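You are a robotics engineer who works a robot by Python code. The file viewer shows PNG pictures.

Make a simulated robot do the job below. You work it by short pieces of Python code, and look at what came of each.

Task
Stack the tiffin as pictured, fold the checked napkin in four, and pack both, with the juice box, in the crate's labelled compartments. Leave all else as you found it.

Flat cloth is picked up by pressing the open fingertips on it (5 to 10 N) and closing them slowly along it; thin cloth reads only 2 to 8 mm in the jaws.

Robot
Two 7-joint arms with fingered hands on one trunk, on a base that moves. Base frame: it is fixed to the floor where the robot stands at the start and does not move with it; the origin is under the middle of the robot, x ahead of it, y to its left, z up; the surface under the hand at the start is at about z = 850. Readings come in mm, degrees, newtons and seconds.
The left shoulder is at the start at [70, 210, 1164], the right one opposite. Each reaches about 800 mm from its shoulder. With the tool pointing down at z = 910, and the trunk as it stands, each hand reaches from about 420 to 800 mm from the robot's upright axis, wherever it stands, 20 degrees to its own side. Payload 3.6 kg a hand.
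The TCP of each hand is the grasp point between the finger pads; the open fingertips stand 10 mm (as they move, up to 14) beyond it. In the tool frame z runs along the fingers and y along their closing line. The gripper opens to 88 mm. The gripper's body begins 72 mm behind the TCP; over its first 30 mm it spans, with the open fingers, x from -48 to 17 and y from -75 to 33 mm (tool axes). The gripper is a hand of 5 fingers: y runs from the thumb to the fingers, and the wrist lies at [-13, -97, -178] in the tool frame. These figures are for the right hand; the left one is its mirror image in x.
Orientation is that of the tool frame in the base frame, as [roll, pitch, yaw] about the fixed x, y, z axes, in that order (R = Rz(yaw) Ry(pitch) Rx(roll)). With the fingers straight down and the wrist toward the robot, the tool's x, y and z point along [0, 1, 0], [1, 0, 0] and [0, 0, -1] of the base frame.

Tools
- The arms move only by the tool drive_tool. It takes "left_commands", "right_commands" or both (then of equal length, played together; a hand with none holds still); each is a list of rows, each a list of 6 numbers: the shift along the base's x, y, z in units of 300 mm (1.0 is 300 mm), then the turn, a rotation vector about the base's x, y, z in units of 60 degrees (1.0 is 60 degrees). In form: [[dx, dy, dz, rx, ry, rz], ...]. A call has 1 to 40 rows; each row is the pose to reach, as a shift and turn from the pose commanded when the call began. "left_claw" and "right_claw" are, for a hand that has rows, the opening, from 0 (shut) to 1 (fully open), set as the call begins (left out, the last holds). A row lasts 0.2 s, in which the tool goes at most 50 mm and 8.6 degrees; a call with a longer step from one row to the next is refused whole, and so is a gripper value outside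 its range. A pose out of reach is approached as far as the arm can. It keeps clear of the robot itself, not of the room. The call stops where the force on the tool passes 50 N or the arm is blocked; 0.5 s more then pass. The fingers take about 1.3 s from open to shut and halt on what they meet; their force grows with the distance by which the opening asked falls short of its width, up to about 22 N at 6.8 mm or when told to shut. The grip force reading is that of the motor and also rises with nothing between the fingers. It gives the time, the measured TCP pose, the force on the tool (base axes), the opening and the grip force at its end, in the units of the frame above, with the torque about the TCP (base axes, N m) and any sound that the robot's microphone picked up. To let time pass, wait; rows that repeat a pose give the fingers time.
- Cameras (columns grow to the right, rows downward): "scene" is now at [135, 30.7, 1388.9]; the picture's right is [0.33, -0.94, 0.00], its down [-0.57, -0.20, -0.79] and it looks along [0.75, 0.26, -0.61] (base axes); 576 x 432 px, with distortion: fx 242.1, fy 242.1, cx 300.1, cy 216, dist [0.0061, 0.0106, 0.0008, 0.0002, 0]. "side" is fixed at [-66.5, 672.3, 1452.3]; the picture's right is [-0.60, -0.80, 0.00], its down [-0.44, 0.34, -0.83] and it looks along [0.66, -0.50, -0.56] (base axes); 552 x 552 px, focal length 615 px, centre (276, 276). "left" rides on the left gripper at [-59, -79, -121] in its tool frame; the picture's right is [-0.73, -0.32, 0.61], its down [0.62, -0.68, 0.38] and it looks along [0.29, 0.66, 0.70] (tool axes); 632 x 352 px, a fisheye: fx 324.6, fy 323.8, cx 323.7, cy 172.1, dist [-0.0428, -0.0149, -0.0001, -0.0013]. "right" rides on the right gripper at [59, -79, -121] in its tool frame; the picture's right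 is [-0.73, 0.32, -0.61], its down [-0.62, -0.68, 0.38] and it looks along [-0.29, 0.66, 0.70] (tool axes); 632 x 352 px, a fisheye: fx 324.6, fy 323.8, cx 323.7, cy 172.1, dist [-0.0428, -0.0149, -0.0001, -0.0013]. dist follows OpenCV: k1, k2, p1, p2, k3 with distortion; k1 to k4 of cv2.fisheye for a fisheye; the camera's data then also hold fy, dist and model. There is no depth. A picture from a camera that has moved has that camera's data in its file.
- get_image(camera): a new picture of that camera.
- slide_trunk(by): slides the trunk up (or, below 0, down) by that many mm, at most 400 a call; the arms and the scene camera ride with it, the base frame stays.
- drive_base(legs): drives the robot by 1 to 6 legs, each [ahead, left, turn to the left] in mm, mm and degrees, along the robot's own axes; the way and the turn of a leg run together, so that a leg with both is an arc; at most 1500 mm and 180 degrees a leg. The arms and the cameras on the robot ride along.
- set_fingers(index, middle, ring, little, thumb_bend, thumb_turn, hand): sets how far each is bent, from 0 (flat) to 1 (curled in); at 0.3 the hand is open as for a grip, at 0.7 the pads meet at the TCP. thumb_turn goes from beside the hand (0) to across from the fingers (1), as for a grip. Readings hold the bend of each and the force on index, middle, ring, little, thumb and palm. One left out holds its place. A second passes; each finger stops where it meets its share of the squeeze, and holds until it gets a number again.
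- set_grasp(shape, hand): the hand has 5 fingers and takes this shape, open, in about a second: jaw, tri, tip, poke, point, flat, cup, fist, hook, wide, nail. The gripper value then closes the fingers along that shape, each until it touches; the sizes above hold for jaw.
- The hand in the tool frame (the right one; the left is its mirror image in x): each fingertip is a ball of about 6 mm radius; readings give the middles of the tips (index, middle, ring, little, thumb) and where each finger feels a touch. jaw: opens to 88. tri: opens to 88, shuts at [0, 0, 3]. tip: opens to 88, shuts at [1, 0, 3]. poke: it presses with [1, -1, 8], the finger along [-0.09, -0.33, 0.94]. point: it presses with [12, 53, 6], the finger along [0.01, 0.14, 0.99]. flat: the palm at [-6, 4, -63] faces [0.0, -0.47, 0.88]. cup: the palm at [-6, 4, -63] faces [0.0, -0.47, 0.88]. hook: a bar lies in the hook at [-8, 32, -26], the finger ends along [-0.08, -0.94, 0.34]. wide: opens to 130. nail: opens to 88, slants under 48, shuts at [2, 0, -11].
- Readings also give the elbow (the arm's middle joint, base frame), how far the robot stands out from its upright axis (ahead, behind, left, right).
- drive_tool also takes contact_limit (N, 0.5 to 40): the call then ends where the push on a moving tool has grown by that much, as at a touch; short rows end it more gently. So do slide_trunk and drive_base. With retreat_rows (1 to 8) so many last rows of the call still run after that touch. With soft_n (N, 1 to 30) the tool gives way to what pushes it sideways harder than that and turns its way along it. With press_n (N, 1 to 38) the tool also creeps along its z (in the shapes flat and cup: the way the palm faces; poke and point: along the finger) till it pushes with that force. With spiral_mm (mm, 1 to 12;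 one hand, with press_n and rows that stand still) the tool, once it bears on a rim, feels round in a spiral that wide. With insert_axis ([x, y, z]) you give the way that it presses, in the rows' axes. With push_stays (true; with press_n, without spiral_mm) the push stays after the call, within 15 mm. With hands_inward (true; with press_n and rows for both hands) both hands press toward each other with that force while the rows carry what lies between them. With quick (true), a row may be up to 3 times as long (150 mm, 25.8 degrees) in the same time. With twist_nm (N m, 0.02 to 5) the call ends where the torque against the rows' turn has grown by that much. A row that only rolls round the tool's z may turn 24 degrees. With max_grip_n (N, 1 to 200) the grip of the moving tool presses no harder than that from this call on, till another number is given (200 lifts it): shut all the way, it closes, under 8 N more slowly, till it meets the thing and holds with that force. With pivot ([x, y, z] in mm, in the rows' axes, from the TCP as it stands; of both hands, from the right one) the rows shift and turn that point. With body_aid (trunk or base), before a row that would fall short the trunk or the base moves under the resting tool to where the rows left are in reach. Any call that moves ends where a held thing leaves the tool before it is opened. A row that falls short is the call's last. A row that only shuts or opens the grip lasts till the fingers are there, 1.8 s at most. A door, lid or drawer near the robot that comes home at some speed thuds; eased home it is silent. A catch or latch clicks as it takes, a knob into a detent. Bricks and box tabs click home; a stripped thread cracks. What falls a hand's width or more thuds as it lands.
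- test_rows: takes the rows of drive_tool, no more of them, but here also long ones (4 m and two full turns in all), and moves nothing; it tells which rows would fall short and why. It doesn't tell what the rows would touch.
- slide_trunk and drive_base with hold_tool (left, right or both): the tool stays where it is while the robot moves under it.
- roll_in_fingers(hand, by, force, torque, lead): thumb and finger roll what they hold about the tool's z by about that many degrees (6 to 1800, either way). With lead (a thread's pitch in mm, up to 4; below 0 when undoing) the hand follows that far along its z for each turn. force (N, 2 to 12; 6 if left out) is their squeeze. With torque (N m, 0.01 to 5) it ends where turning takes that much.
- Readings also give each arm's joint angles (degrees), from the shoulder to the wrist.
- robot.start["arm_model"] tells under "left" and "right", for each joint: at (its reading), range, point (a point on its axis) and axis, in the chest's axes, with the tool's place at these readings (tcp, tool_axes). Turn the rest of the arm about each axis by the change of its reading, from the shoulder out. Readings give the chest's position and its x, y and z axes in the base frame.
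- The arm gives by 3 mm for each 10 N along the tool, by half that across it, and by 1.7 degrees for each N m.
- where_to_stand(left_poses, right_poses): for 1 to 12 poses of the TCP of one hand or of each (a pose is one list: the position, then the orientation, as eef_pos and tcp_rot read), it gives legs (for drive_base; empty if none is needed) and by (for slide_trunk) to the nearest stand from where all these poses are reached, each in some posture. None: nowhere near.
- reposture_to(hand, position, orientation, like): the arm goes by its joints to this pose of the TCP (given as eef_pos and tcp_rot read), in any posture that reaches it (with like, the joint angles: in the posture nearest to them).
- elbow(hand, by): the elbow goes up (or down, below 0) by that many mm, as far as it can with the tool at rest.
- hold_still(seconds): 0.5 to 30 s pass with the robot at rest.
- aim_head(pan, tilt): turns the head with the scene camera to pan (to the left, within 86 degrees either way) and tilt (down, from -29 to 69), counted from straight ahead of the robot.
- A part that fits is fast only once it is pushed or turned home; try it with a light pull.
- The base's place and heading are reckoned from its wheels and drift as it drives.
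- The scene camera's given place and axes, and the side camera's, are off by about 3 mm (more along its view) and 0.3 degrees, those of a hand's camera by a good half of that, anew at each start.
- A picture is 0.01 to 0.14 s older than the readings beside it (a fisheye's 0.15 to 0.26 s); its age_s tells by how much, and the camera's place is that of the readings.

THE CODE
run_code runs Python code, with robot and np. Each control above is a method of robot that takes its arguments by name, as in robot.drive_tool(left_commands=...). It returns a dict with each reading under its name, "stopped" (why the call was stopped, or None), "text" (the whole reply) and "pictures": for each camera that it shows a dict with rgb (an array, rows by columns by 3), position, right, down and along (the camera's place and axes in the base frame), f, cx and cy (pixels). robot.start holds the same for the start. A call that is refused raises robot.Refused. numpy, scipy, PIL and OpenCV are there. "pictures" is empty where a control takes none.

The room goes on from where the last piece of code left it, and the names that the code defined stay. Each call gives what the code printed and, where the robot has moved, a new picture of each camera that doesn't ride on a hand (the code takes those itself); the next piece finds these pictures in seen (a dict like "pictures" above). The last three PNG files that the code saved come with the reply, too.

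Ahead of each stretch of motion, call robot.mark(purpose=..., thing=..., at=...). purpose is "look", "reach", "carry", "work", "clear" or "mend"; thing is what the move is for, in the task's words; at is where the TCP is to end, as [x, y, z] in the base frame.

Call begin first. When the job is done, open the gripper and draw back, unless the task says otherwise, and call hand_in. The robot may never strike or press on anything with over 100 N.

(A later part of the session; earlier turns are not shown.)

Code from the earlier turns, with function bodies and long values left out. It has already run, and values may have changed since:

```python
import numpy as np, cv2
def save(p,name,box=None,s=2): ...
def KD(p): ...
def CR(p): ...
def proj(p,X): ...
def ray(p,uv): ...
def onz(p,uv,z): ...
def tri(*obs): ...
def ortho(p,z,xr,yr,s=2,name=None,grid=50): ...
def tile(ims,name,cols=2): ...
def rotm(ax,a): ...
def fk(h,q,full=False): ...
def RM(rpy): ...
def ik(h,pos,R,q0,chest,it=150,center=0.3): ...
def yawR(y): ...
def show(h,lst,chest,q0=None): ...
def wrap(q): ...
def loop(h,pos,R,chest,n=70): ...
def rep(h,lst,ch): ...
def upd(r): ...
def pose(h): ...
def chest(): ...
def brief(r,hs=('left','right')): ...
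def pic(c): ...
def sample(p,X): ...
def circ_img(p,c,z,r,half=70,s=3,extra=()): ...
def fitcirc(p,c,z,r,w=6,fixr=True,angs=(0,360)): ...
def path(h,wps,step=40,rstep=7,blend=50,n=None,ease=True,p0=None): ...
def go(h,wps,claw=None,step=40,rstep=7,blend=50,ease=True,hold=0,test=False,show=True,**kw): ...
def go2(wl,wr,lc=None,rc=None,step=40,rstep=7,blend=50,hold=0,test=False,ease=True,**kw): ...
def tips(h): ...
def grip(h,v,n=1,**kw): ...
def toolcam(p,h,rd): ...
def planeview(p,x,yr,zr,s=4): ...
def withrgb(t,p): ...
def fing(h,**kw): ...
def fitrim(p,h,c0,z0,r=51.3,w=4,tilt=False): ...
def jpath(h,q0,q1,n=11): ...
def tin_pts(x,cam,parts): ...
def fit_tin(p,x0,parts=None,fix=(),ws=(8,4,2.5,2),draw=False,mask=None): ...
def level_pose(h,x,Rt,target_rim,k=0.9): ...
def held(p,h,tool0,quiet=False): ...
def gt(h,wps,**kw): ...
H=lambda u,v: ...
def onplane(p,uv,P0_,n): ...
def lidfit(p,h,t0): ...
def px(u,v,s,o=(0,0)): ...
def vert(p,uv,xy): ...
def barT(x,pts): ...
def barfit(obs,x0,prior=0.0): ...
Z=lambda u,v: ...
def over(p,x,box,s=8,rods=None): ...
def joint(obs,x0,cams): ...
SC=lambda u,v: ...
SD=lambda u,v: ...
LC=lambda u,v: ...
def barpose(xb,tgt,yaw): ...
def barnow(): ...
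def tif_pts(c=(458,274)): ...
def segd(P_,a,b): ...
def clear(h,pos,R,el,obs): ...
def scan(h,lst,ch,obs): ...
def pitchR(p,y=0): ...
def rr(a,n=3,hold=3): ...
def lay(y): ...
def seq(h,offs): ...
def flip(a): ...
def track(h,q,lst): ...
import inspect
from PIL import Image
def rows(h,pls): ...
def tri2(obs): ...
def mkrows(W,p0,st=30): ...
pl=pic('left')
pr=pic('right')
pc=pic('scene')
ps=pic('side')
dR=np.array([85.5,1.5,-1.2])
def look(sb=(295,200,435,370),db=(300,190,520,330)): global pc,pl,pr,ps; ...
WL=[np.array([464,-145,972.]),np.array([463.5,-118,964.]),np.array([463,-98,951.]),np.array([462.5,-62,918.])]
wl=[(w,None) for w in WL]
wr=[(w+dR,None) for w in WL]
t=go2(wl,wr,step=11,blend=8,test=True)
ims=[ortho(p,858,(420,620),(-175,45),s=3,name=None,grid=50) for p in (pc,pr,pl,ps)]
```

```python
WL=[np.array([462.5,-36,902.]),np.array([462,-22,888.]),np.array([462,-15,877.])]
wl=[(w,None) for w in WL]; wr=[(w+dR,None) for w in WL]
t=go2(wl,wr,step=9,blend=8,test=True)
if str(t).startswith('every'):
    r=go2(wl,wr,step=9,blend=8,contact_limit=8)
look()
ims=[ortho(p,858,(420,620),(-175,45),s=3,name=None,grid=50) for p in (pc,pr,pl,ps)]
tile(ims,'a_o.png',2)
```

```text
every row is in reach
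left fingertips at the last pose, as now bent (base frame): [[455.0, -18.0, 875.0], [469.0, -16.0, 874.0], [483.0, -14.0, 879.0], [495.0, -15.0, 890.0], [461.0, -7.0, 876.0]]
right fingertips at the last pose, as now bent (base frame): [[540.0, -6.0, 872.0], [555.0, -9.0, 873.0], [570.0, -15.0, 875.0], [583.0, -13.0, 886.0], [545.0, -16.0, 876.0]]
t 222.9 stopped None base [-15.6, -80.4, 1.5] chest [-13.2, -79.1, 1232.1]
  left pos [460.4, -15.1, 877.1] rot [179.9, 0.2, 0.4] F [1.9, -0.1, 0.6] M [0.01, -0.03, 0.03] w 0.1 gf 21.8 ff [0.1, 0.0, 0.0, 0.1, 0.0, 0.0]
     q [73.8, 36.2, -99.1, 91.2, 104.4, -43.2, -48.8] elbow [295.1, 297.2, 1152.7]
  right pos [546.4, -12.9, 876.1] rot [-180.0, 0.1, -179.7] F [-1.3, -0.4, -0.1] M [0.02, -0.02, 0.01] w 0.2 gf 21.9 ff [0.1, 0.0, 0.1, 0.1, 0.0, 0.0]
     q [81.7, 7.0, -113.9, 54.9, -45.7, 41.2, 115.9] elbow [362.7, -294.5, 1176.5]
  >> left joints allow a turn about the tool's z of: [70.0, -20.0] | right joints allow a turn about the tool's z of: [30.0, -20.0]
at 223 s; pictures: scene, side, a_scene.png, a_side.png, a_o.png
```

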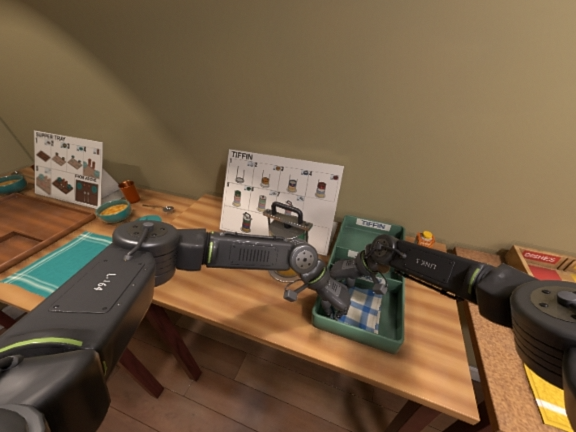

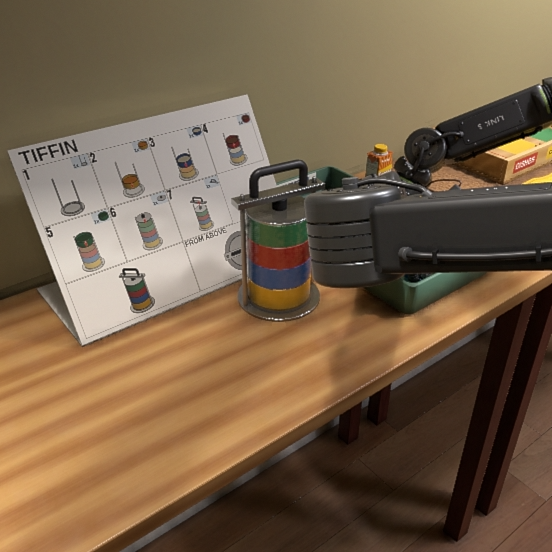

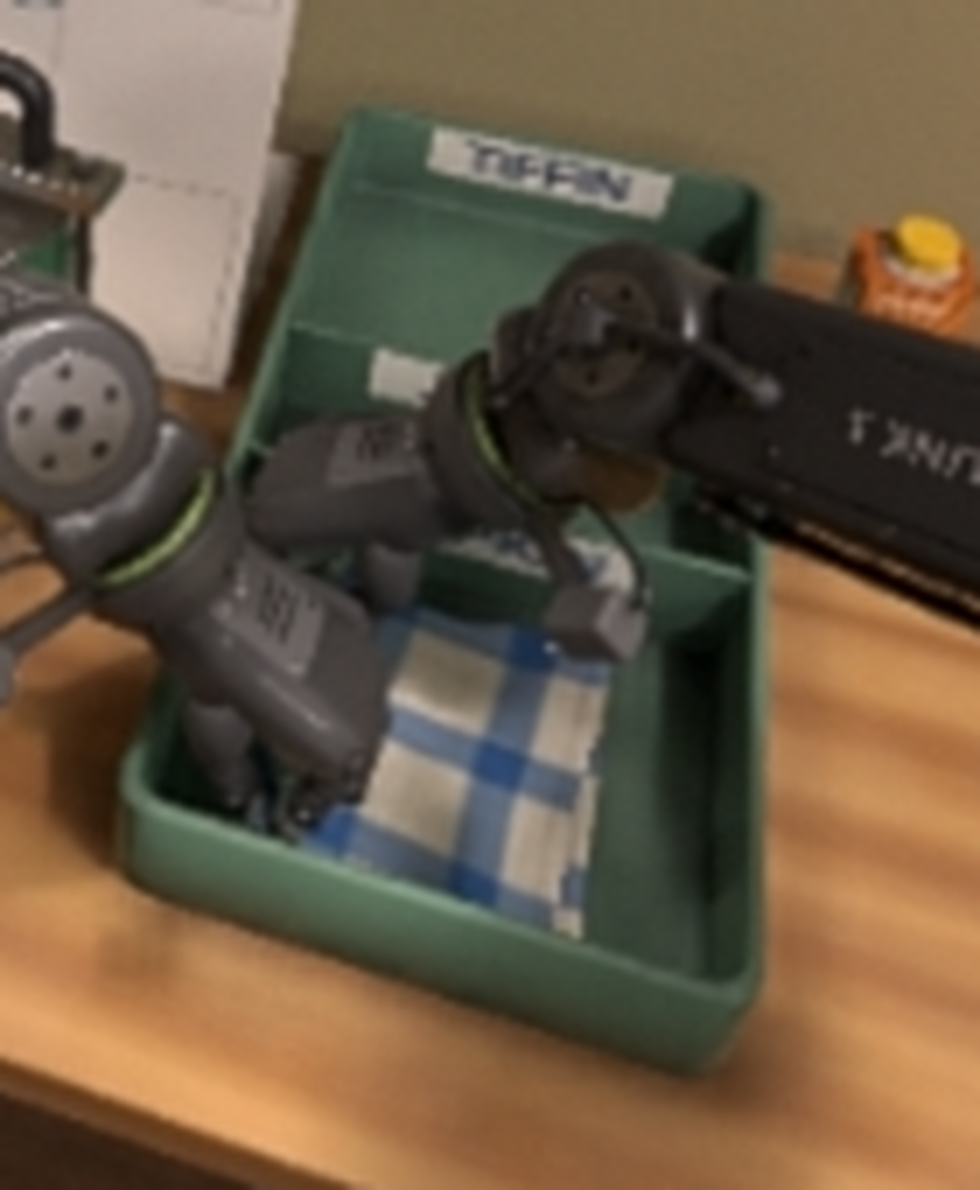

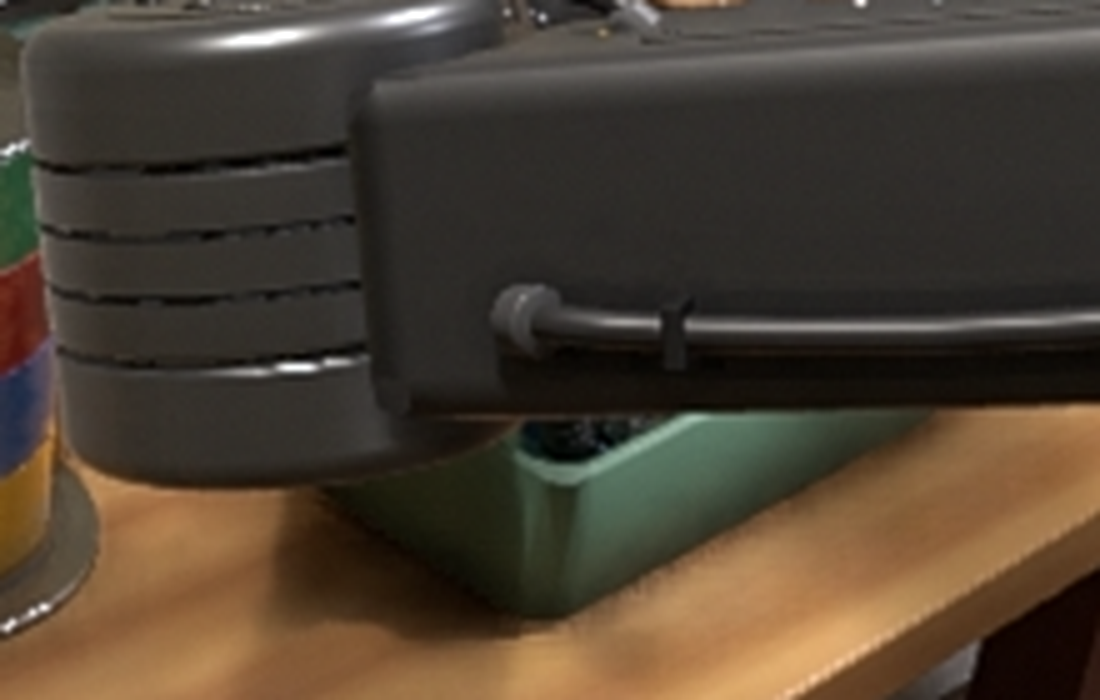

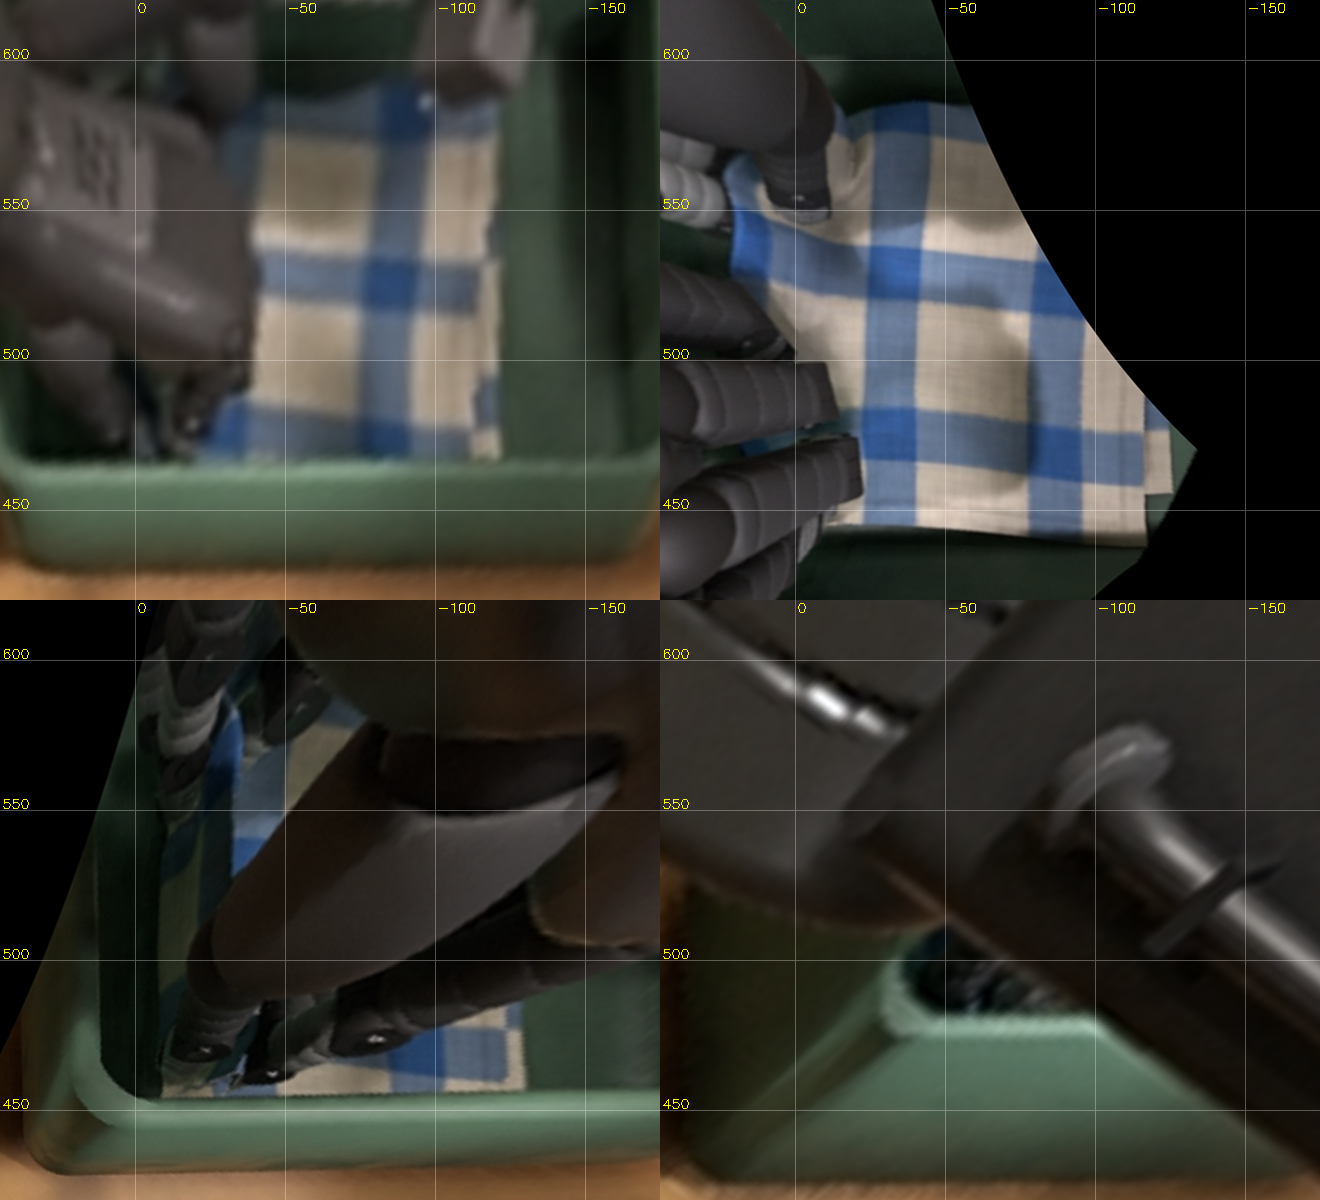

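```python
pr=pic('right'); pl=pic('left')
save(pr,'a_r.png',(0,100,340,352),4)
save(pl,'a_l.png',(200,60,450,352),4)
```

```text
at 223 s; pictures: a_r.png, a_l.png
```

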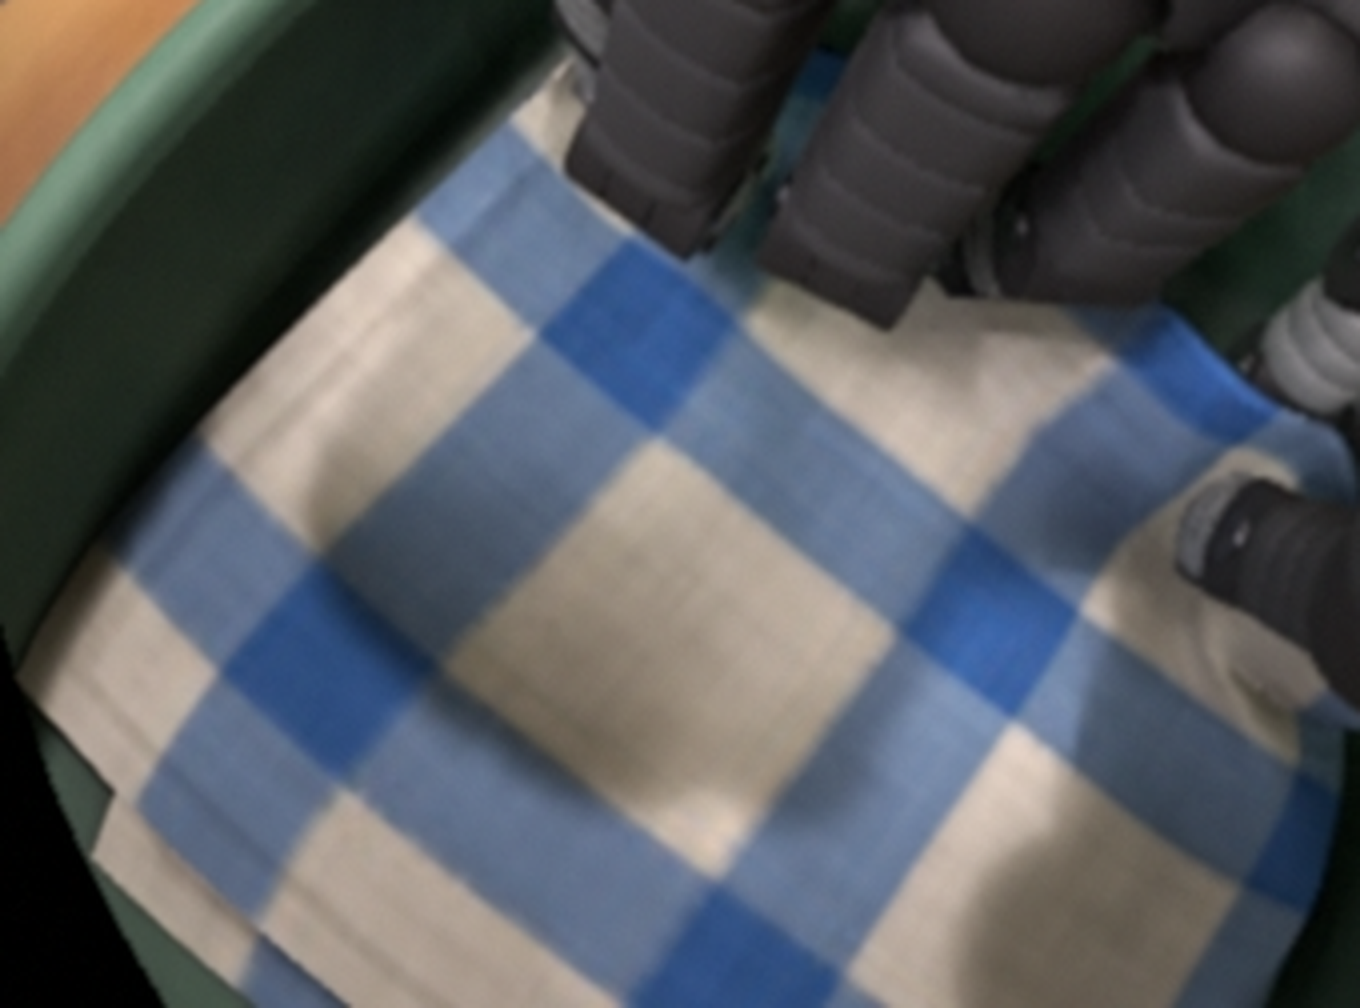

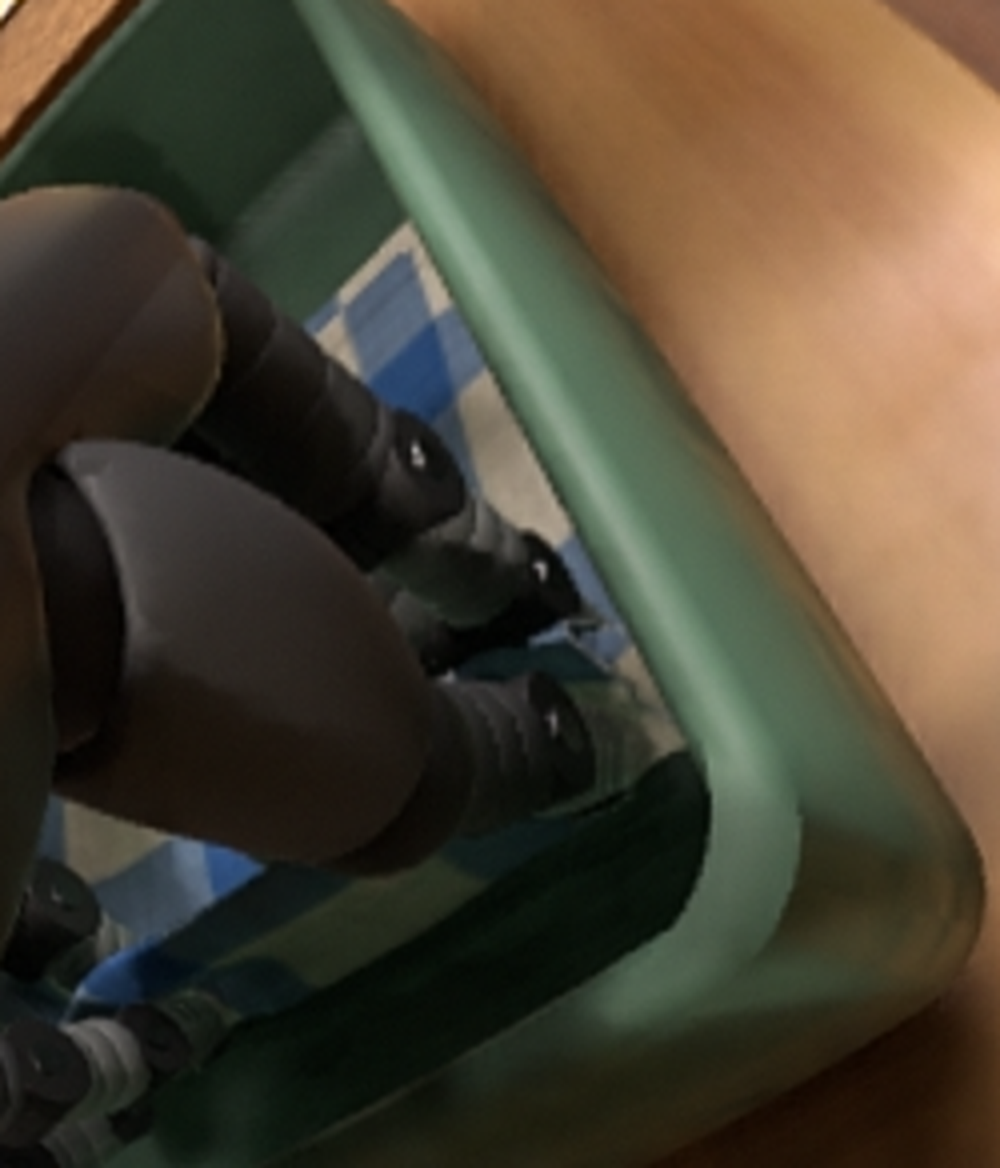

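```python
robot.mark(purpose='clear',thing='checked napkin',at=[455,-10,990])
zs=[0,1,4,9,16,26,40,60,82,102,113]
ys=[0,0,1,2,3,3,3,3,3,3,3]
rl=[[(-0.12*max(0,z-50))/300,y/300,z/300,0,0,0] for z,y in zip(zs,ys)]
rrr=[[(0.15*max(0,z-50))/300,y/300,z/300,0,0,0] for z,y in zip(zs,ys)]
print(robot.test_rows(left_commands=rl,right_commands=rrr)['text'].split('\n')[0])
r=robot.drive_tool(left_commands=rl,right_commands=rrr,left_claw=0.3,right_claw=0.3); upd(r); brief(r)
look()
ims=[ortho(p,860,(420,620),(-175,45),s=3,name=None,grid=50) for p in (pc,pr,pl,ps)]
tile(ims,'a_o.png',2)
Image.fromarray(np.vstack([pl['rgb'],pr['rgb']])).resize((1264,1408),Image.LANCZOS).save('a_hands.png')
save(pc,'a_scene.png',(295,200,435,370),7)
```

```text
every row is in reach
t 226.3 stopped None base [-15.6, -80.4, 1.4] chest [-12.8, -79.5, 1233.3]
  left pos [451.3, -10.0, 989.1] rot [179.9, 0.2, 0.4] F [0.7, -0.6, 0.2] M [0.01, 0.02, -0.01] w 27.0 gf 0.1 ff [0.1, 0.0, 0.0, 0.1, 0.1, 0.1]
     q [84.9, 41.8, -95.0, 102.3, 107.0, -51.7, -39.2] elbow [289.5, 320.5, 1210.7]
  right pos [557.9, -10.5, 992.1] rot [-180.0, 0.2, -179.7] F [0.4, -0.6, -0.5] M [-0.01, 0.01, 0.0] w 28.3 gf 0.0 ff [0.0, 0.0, 0.1, 0.0, 0.0, 0.1]
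     q [94.6, 9.6, -112.5, 61.5, -43.9, 47.7, 123.8] elbow [364.2, -306.5, 1248.7]
  >> left joints allow a turn about the tool's z of: [80.0, -180.0] | right joints allow a turn about the tool's z of: [40.0, -30.0]
at 226 s; pictures: scene, side, a_o.png, a_hands.png, a_scene.png
```

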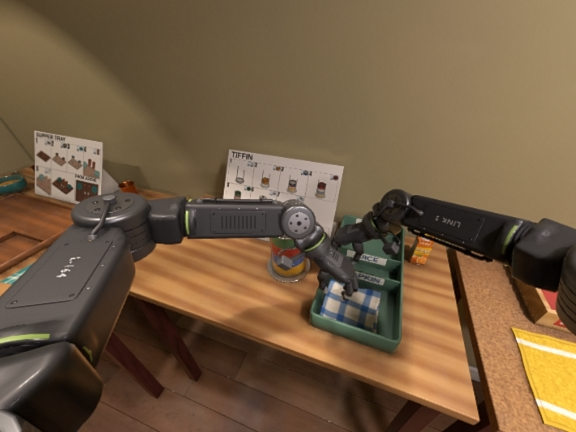

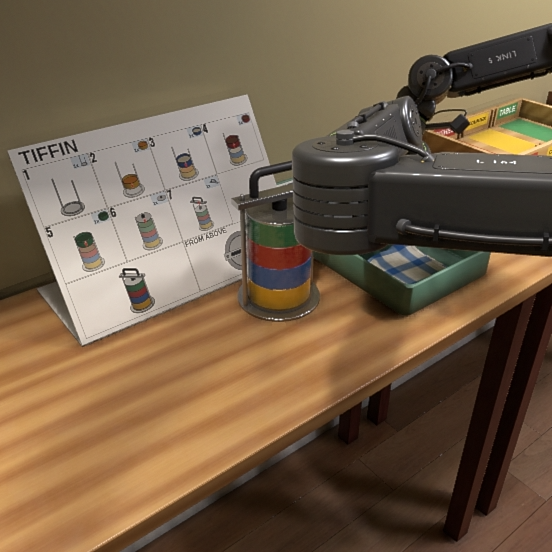

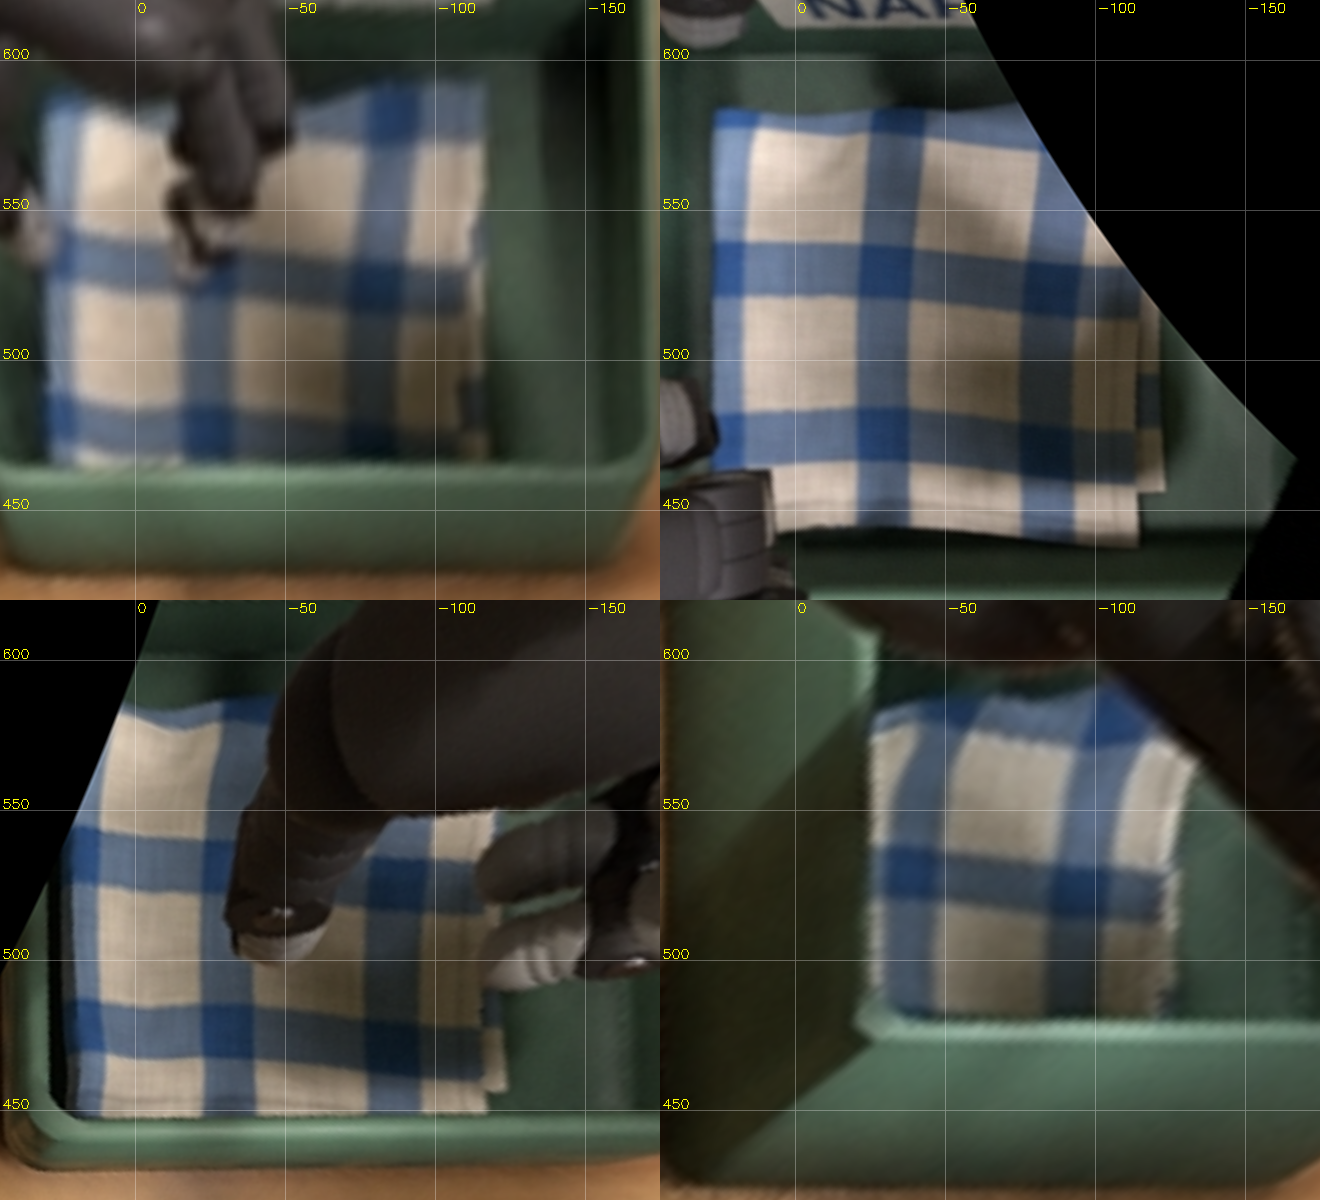

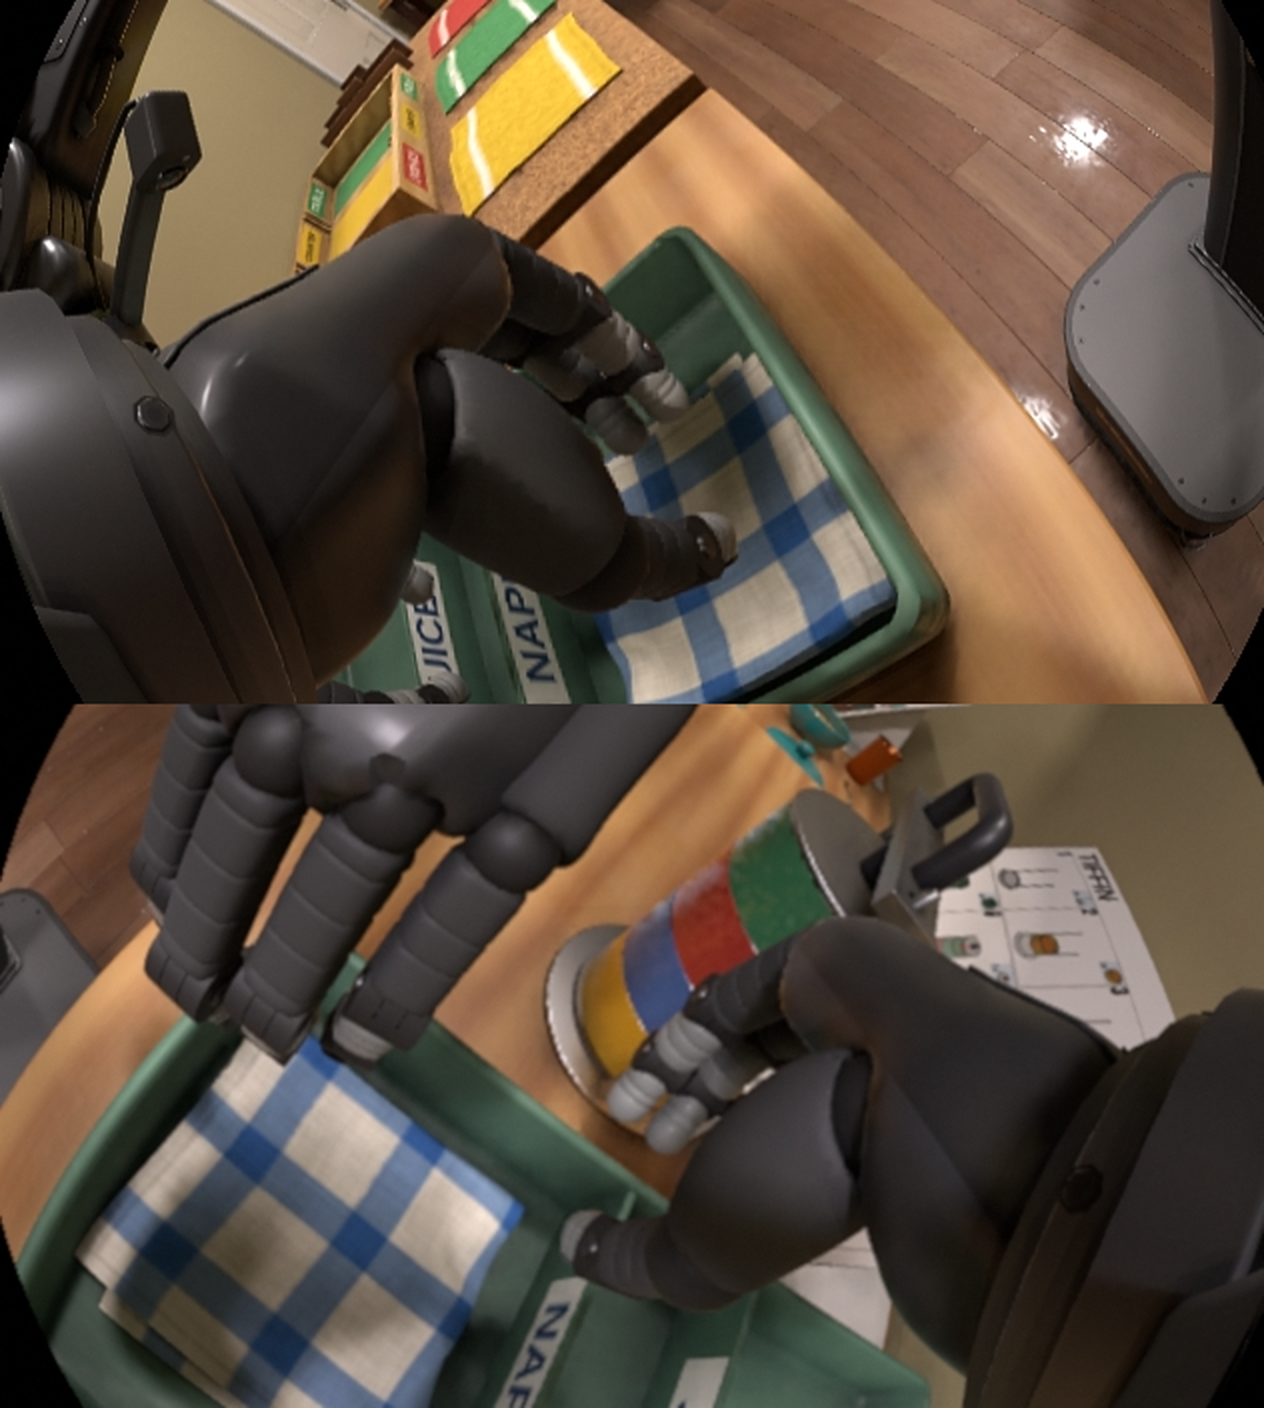

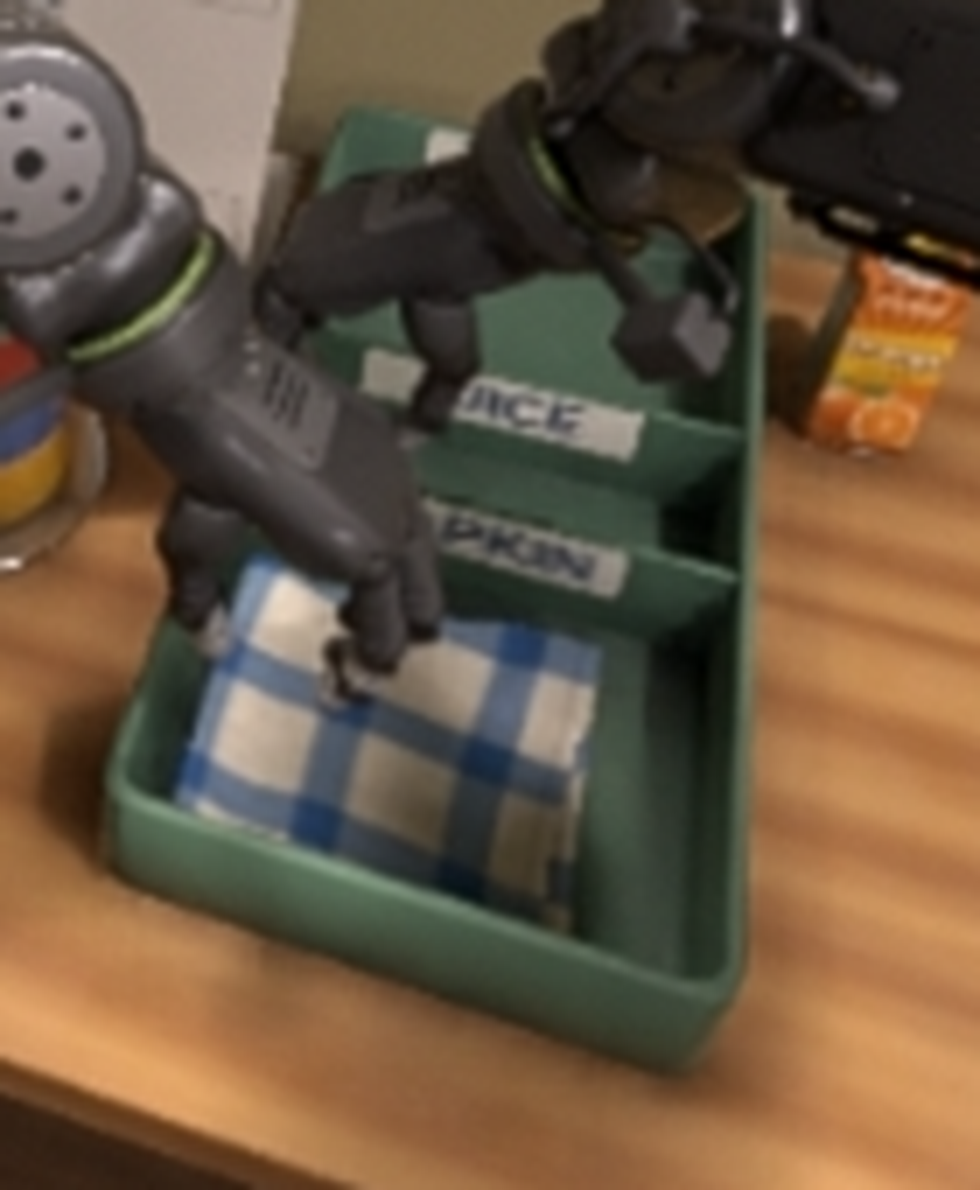

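```python
def tst(h,wps,off,step=60,rstep=20):
    w=[(np.array(p,float)-off,o) for p,o in wps]
    pls=path(h,w,step,rstep,5,n=None,ease=False)
    t=robot.test_rows(**{h+'_commands':rows(h,pls)})['text']
    return len(pls),t.split('fingertips')[0][:700]
for off in ([135,30,0],[135,30,27],[110,20,0]):
    off=np.array(off,float)
    L=[((590,60,1090),-60),((604,166,1130),-5),((604,166,1076),-5),((604,166,1160),-5),((615,10,1160),-5),((690,-55,1160),-5),((762,-60,1160),-5),((762,-60,1080),-5),((762,-60,1140),-5)]
    print(off,'L',tst('left',L,off))
    Rr=[((720,-270,1040),90),((760,-220,1010),90),((760,-220,935),90),((760,-220,1020),90),((640,-70,1020),90),((640,-70,938),90),((640,-70,1020),90)]
    print(off,'R',tst('right',Rr,off))
```

```text
[135.  30.   0.] L (15, 'left hand would fall short: row 11, 12, 13, 14, 15 (row 11: the arm would meet the other arm; short by 28.0 mm and 0.0 degrees; the last pose is in reach with the trunk moved by -100.0 mm; with body_aid the robot looks for a place from which the rows are in reach)\nleft ')
[135.  30.   0.] R (15, 'every row is in reach\nright ')
[135.  30.  27.] L (15, 'left hand would fall short: row 11, 12, 13, 14, 15 (row 11: the arm would meet the other arm; short by 45.0 mm and 0.0 degrees; the last pose is in reach with the trunk moved by -100.0 mm; with body_aid the robot looks for a place from which the rows are in reach)\nleft ')
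[135.  30.  27.] R (15, 'every row is in reach\nright ')
[110.  20.   0.] L (15, 'left hand would fall short: row 11, 12, 13, 14, 15 (row 11: the arm would meet the other arm; short by 30.0 mm and 0.0 degrees; another posture of the arm reaches the last pose; with body_aid the robot looks for a place from which the rows are in reach)\nleft ')
[110.  20.   0.] R (15, 'right hand would fall short: row 7, 8, 9 (row 7: joint 3, 6 at its end (1 is at the shoulder); short by 45.0 mm and 0.0 degrees; another posture of the arm reaches the last pose; with body_aid the robot looks for a place from which the rows are in reach)\nright ')
at 226 s; pictures: scene, side
```

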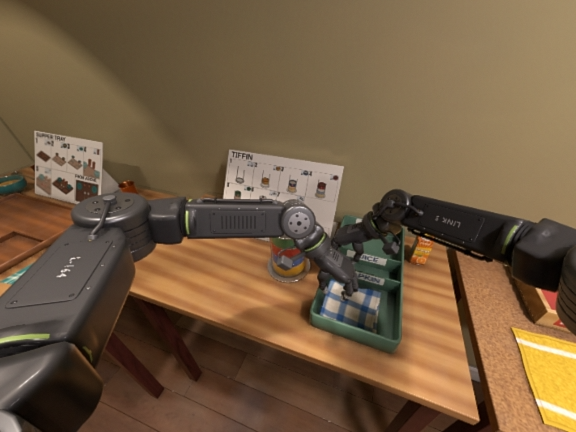

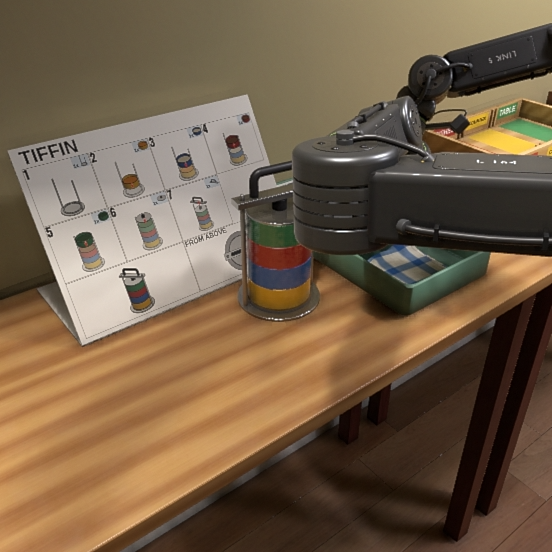

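```python
def tst2(L,Rr,off,step=60,rstep=20):
    a={}
    P={}
    for h,wps in (('left',L),('right',Rr)):
        w=[(np.array(p,float)-off,o) for p,o in wps]
        P[h]=path(h,w,step,rstep,5,n=None,ease=False)
    n=max(len(v) for v in P.values())
    for h in P: a[h+'_commands']=rows(h,P[h]+[P[h][-1]]*(n-len(P[h])))
    return n,robot.test_rows(**a)['text'].split('fingertips')[0][:700]
for off in ([135,30,0],[135,30,27]):
    off=np.array(off,float)
    print(off,tst2(L,[((720,-270,1040),90)],off,step=40,rstep=10))
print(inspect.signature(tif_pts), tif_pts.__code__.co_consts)
pr=pic('right'); ps=pic('side'); pc=pic('scene')
save(pr,'a_r.png',(260,20,520,240),4)
save(ps,'a_side.png',(220,140,340,330),6)
```

```text
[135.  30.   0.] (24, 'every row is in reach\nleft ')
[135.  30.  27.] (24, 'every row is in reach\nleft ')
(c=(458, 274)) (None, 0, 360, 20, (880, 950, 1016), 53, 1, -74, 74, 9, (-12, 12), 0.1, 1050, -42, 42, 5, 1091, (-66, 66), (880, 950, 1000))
at 226 s; pictures: scene, side, a_r.png, a_side.png
```

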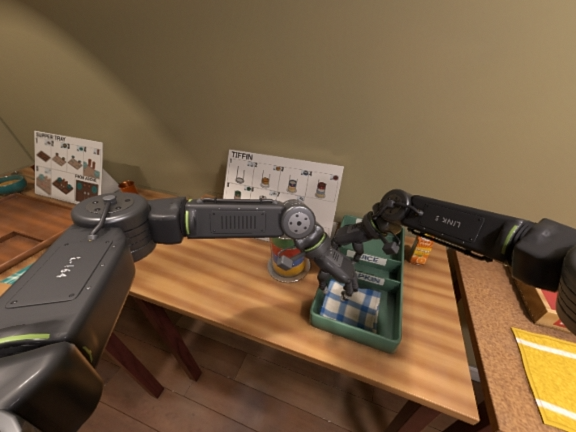

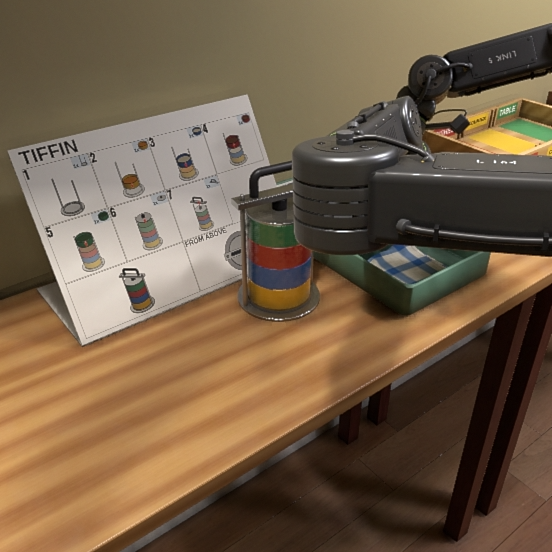

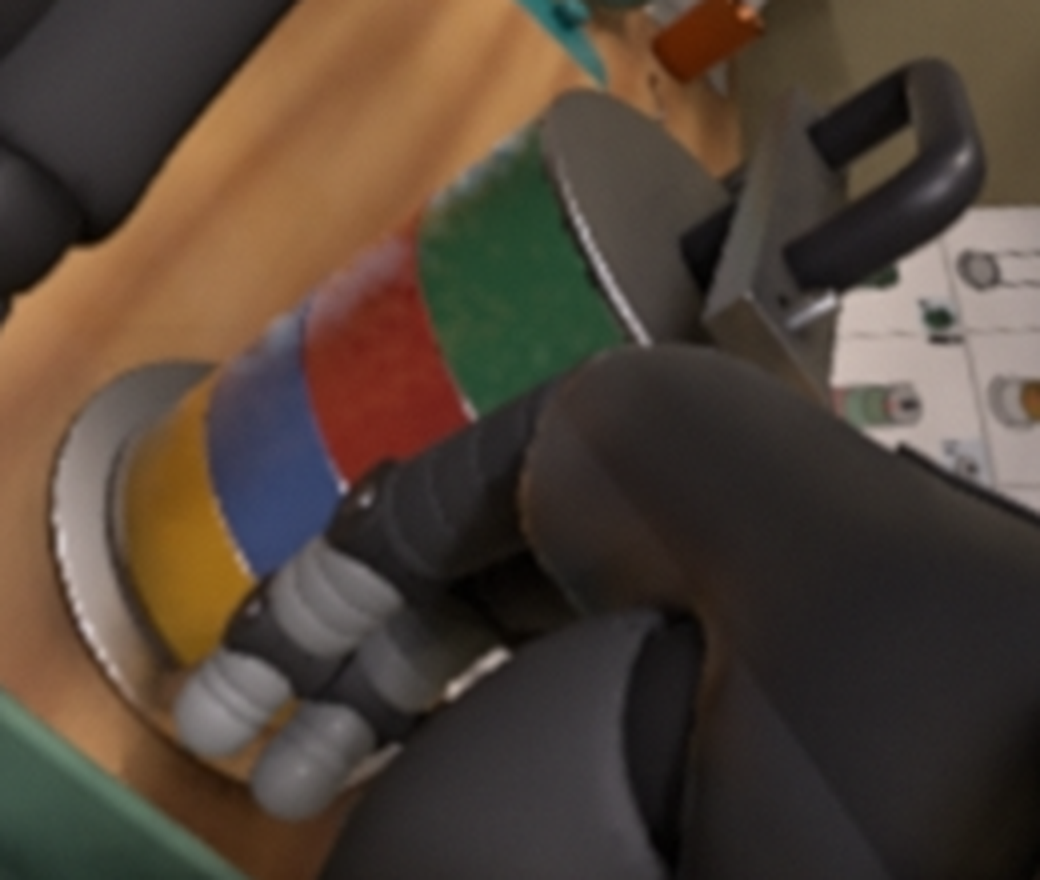

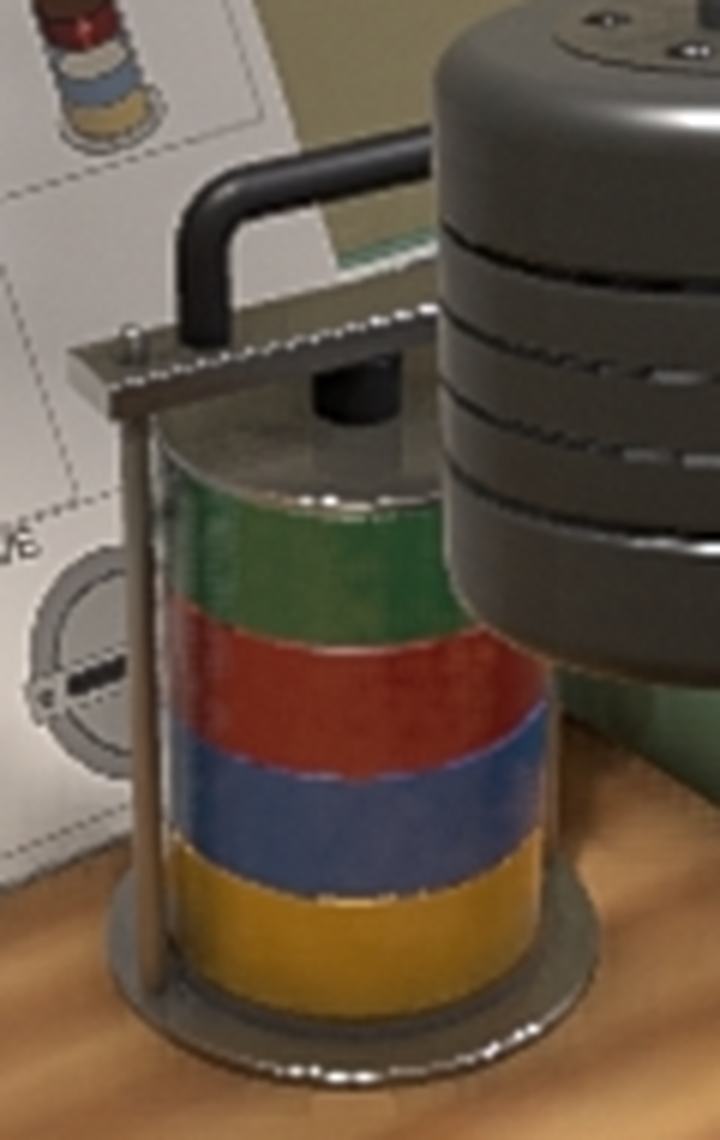

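```python
wl=[(np.array([452,20,1050.]),-70),(np.array([455,132,1138.]),-5)]
wr=[(np.array([565,-70,1025.]),90),(np.array([590,-300,1045.]),90)]
t=go2(wl,wr,step=40,rstep=8,test=True)
if str(t).startswith('every'):
    robot.mark(purpose='reach',thing='tiffin',at=[590,162,1138])
    r=go2(wl,wr,lc=0.55,rc=0.85,step=40,rstep=8)
    r=robot.drive_base(legs=[[135.7,26.7,-1.4]]); upd(r); brief(r)
    look(sb=(230,150,480,400),db=(200,120,520,340))
```

```text
every row is in reach
left fingertips at the last pose, as now bent (base frame): [[475.0, 123.0, 1137.0], [476.0, 137.0, 1137.0], [479.0, 151.0, 1139.0], [482.0, 164.0, 1152.0], [437.0, 132.0, 1137.0]]
right fingertips at the last pose, as now bent (base frame): [[583.0, -280.0, 1039.0], [597.0, -279.0, 1038.0], [611.0, -280.0, 1041.0], [623.0, -278.0, 1053.0], [588.0, -319.0, 1040.0]]
t 229.5 stopped None base [-15.6, -80.4, 1.5] chest [-13.3, -80.0, 1233.4]
  left pos [457.9, 130.6, 1139.3] rot [-179.9, -0.2, 84.9] F [0.5, 0.0, -0.1] M [-0.01, -0.01, 0.01] w 48.0 gf 0.0 ff [0.1, 0.1, 0.0, 0.0, 0.1, 0.0]
     q [113.0, 62.4, -98.6, 126.4, 73.4, -73.7, 60.8] elbow [199.0, 392.1, 1295.8]
  right pos [589.6, -299.8, 1043.2] rot [179.9, 0.2, -179.7] F [0.4, 0.0, 0.2] M [0.02, -0.01, -0.02] w 76.2 gf 0.0 ff [0.0, 0.0, 0.1, 0.1, 0.1, 0.0]
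     q [97.6, 39.5, -108.1, 57.8, -41.0, 72.8, 99.1] elbow [312.2, -455.8, 1257.8]
  >> left joints allow a turn about the tool's z of: [110.0, -80.0] | right joints allow a turn about the tool's z of: [50.0, -10.0]
t 231.7 stopped None base [116.1, -49.7, 0.2] chest [120.2, -52.5, 1232.3]
  left pos [595.4, 148.5, 1141.0] rot [180.0, -0.2, 83.8] F [-0.2, -0.2, 0.2] M [-0.02, -0.01, 0.0] w 48.0 gf 0.1 ff [0.1, 0.0, 0.0, 0.1, 0.0, 0.0]
     q [113.0, 62.4, -98.5, 126.3, 73.6, -73.8, 60.8] elbow [340.2, 416.8, 1294.2]
  right pos [721.3, -283.0, 1044.0] rot [180.0, 0.1, 178.8] F [0.1, -0.3, -0.2] M [0.03, -0.01, 0.01] w 76.2 gf 0.1 ff [0.0, 0.0, 0.0, 0.1, 0.1, 0.0]
     q [97.7, 39.7, -108.3, 58.1, -41.1, 72.6, 99.7] elbow [440.7, -437.6, 1256.5]
at 232 s; pictures: scene, side, a_hands.png, a_scene.png, a_side.png
```

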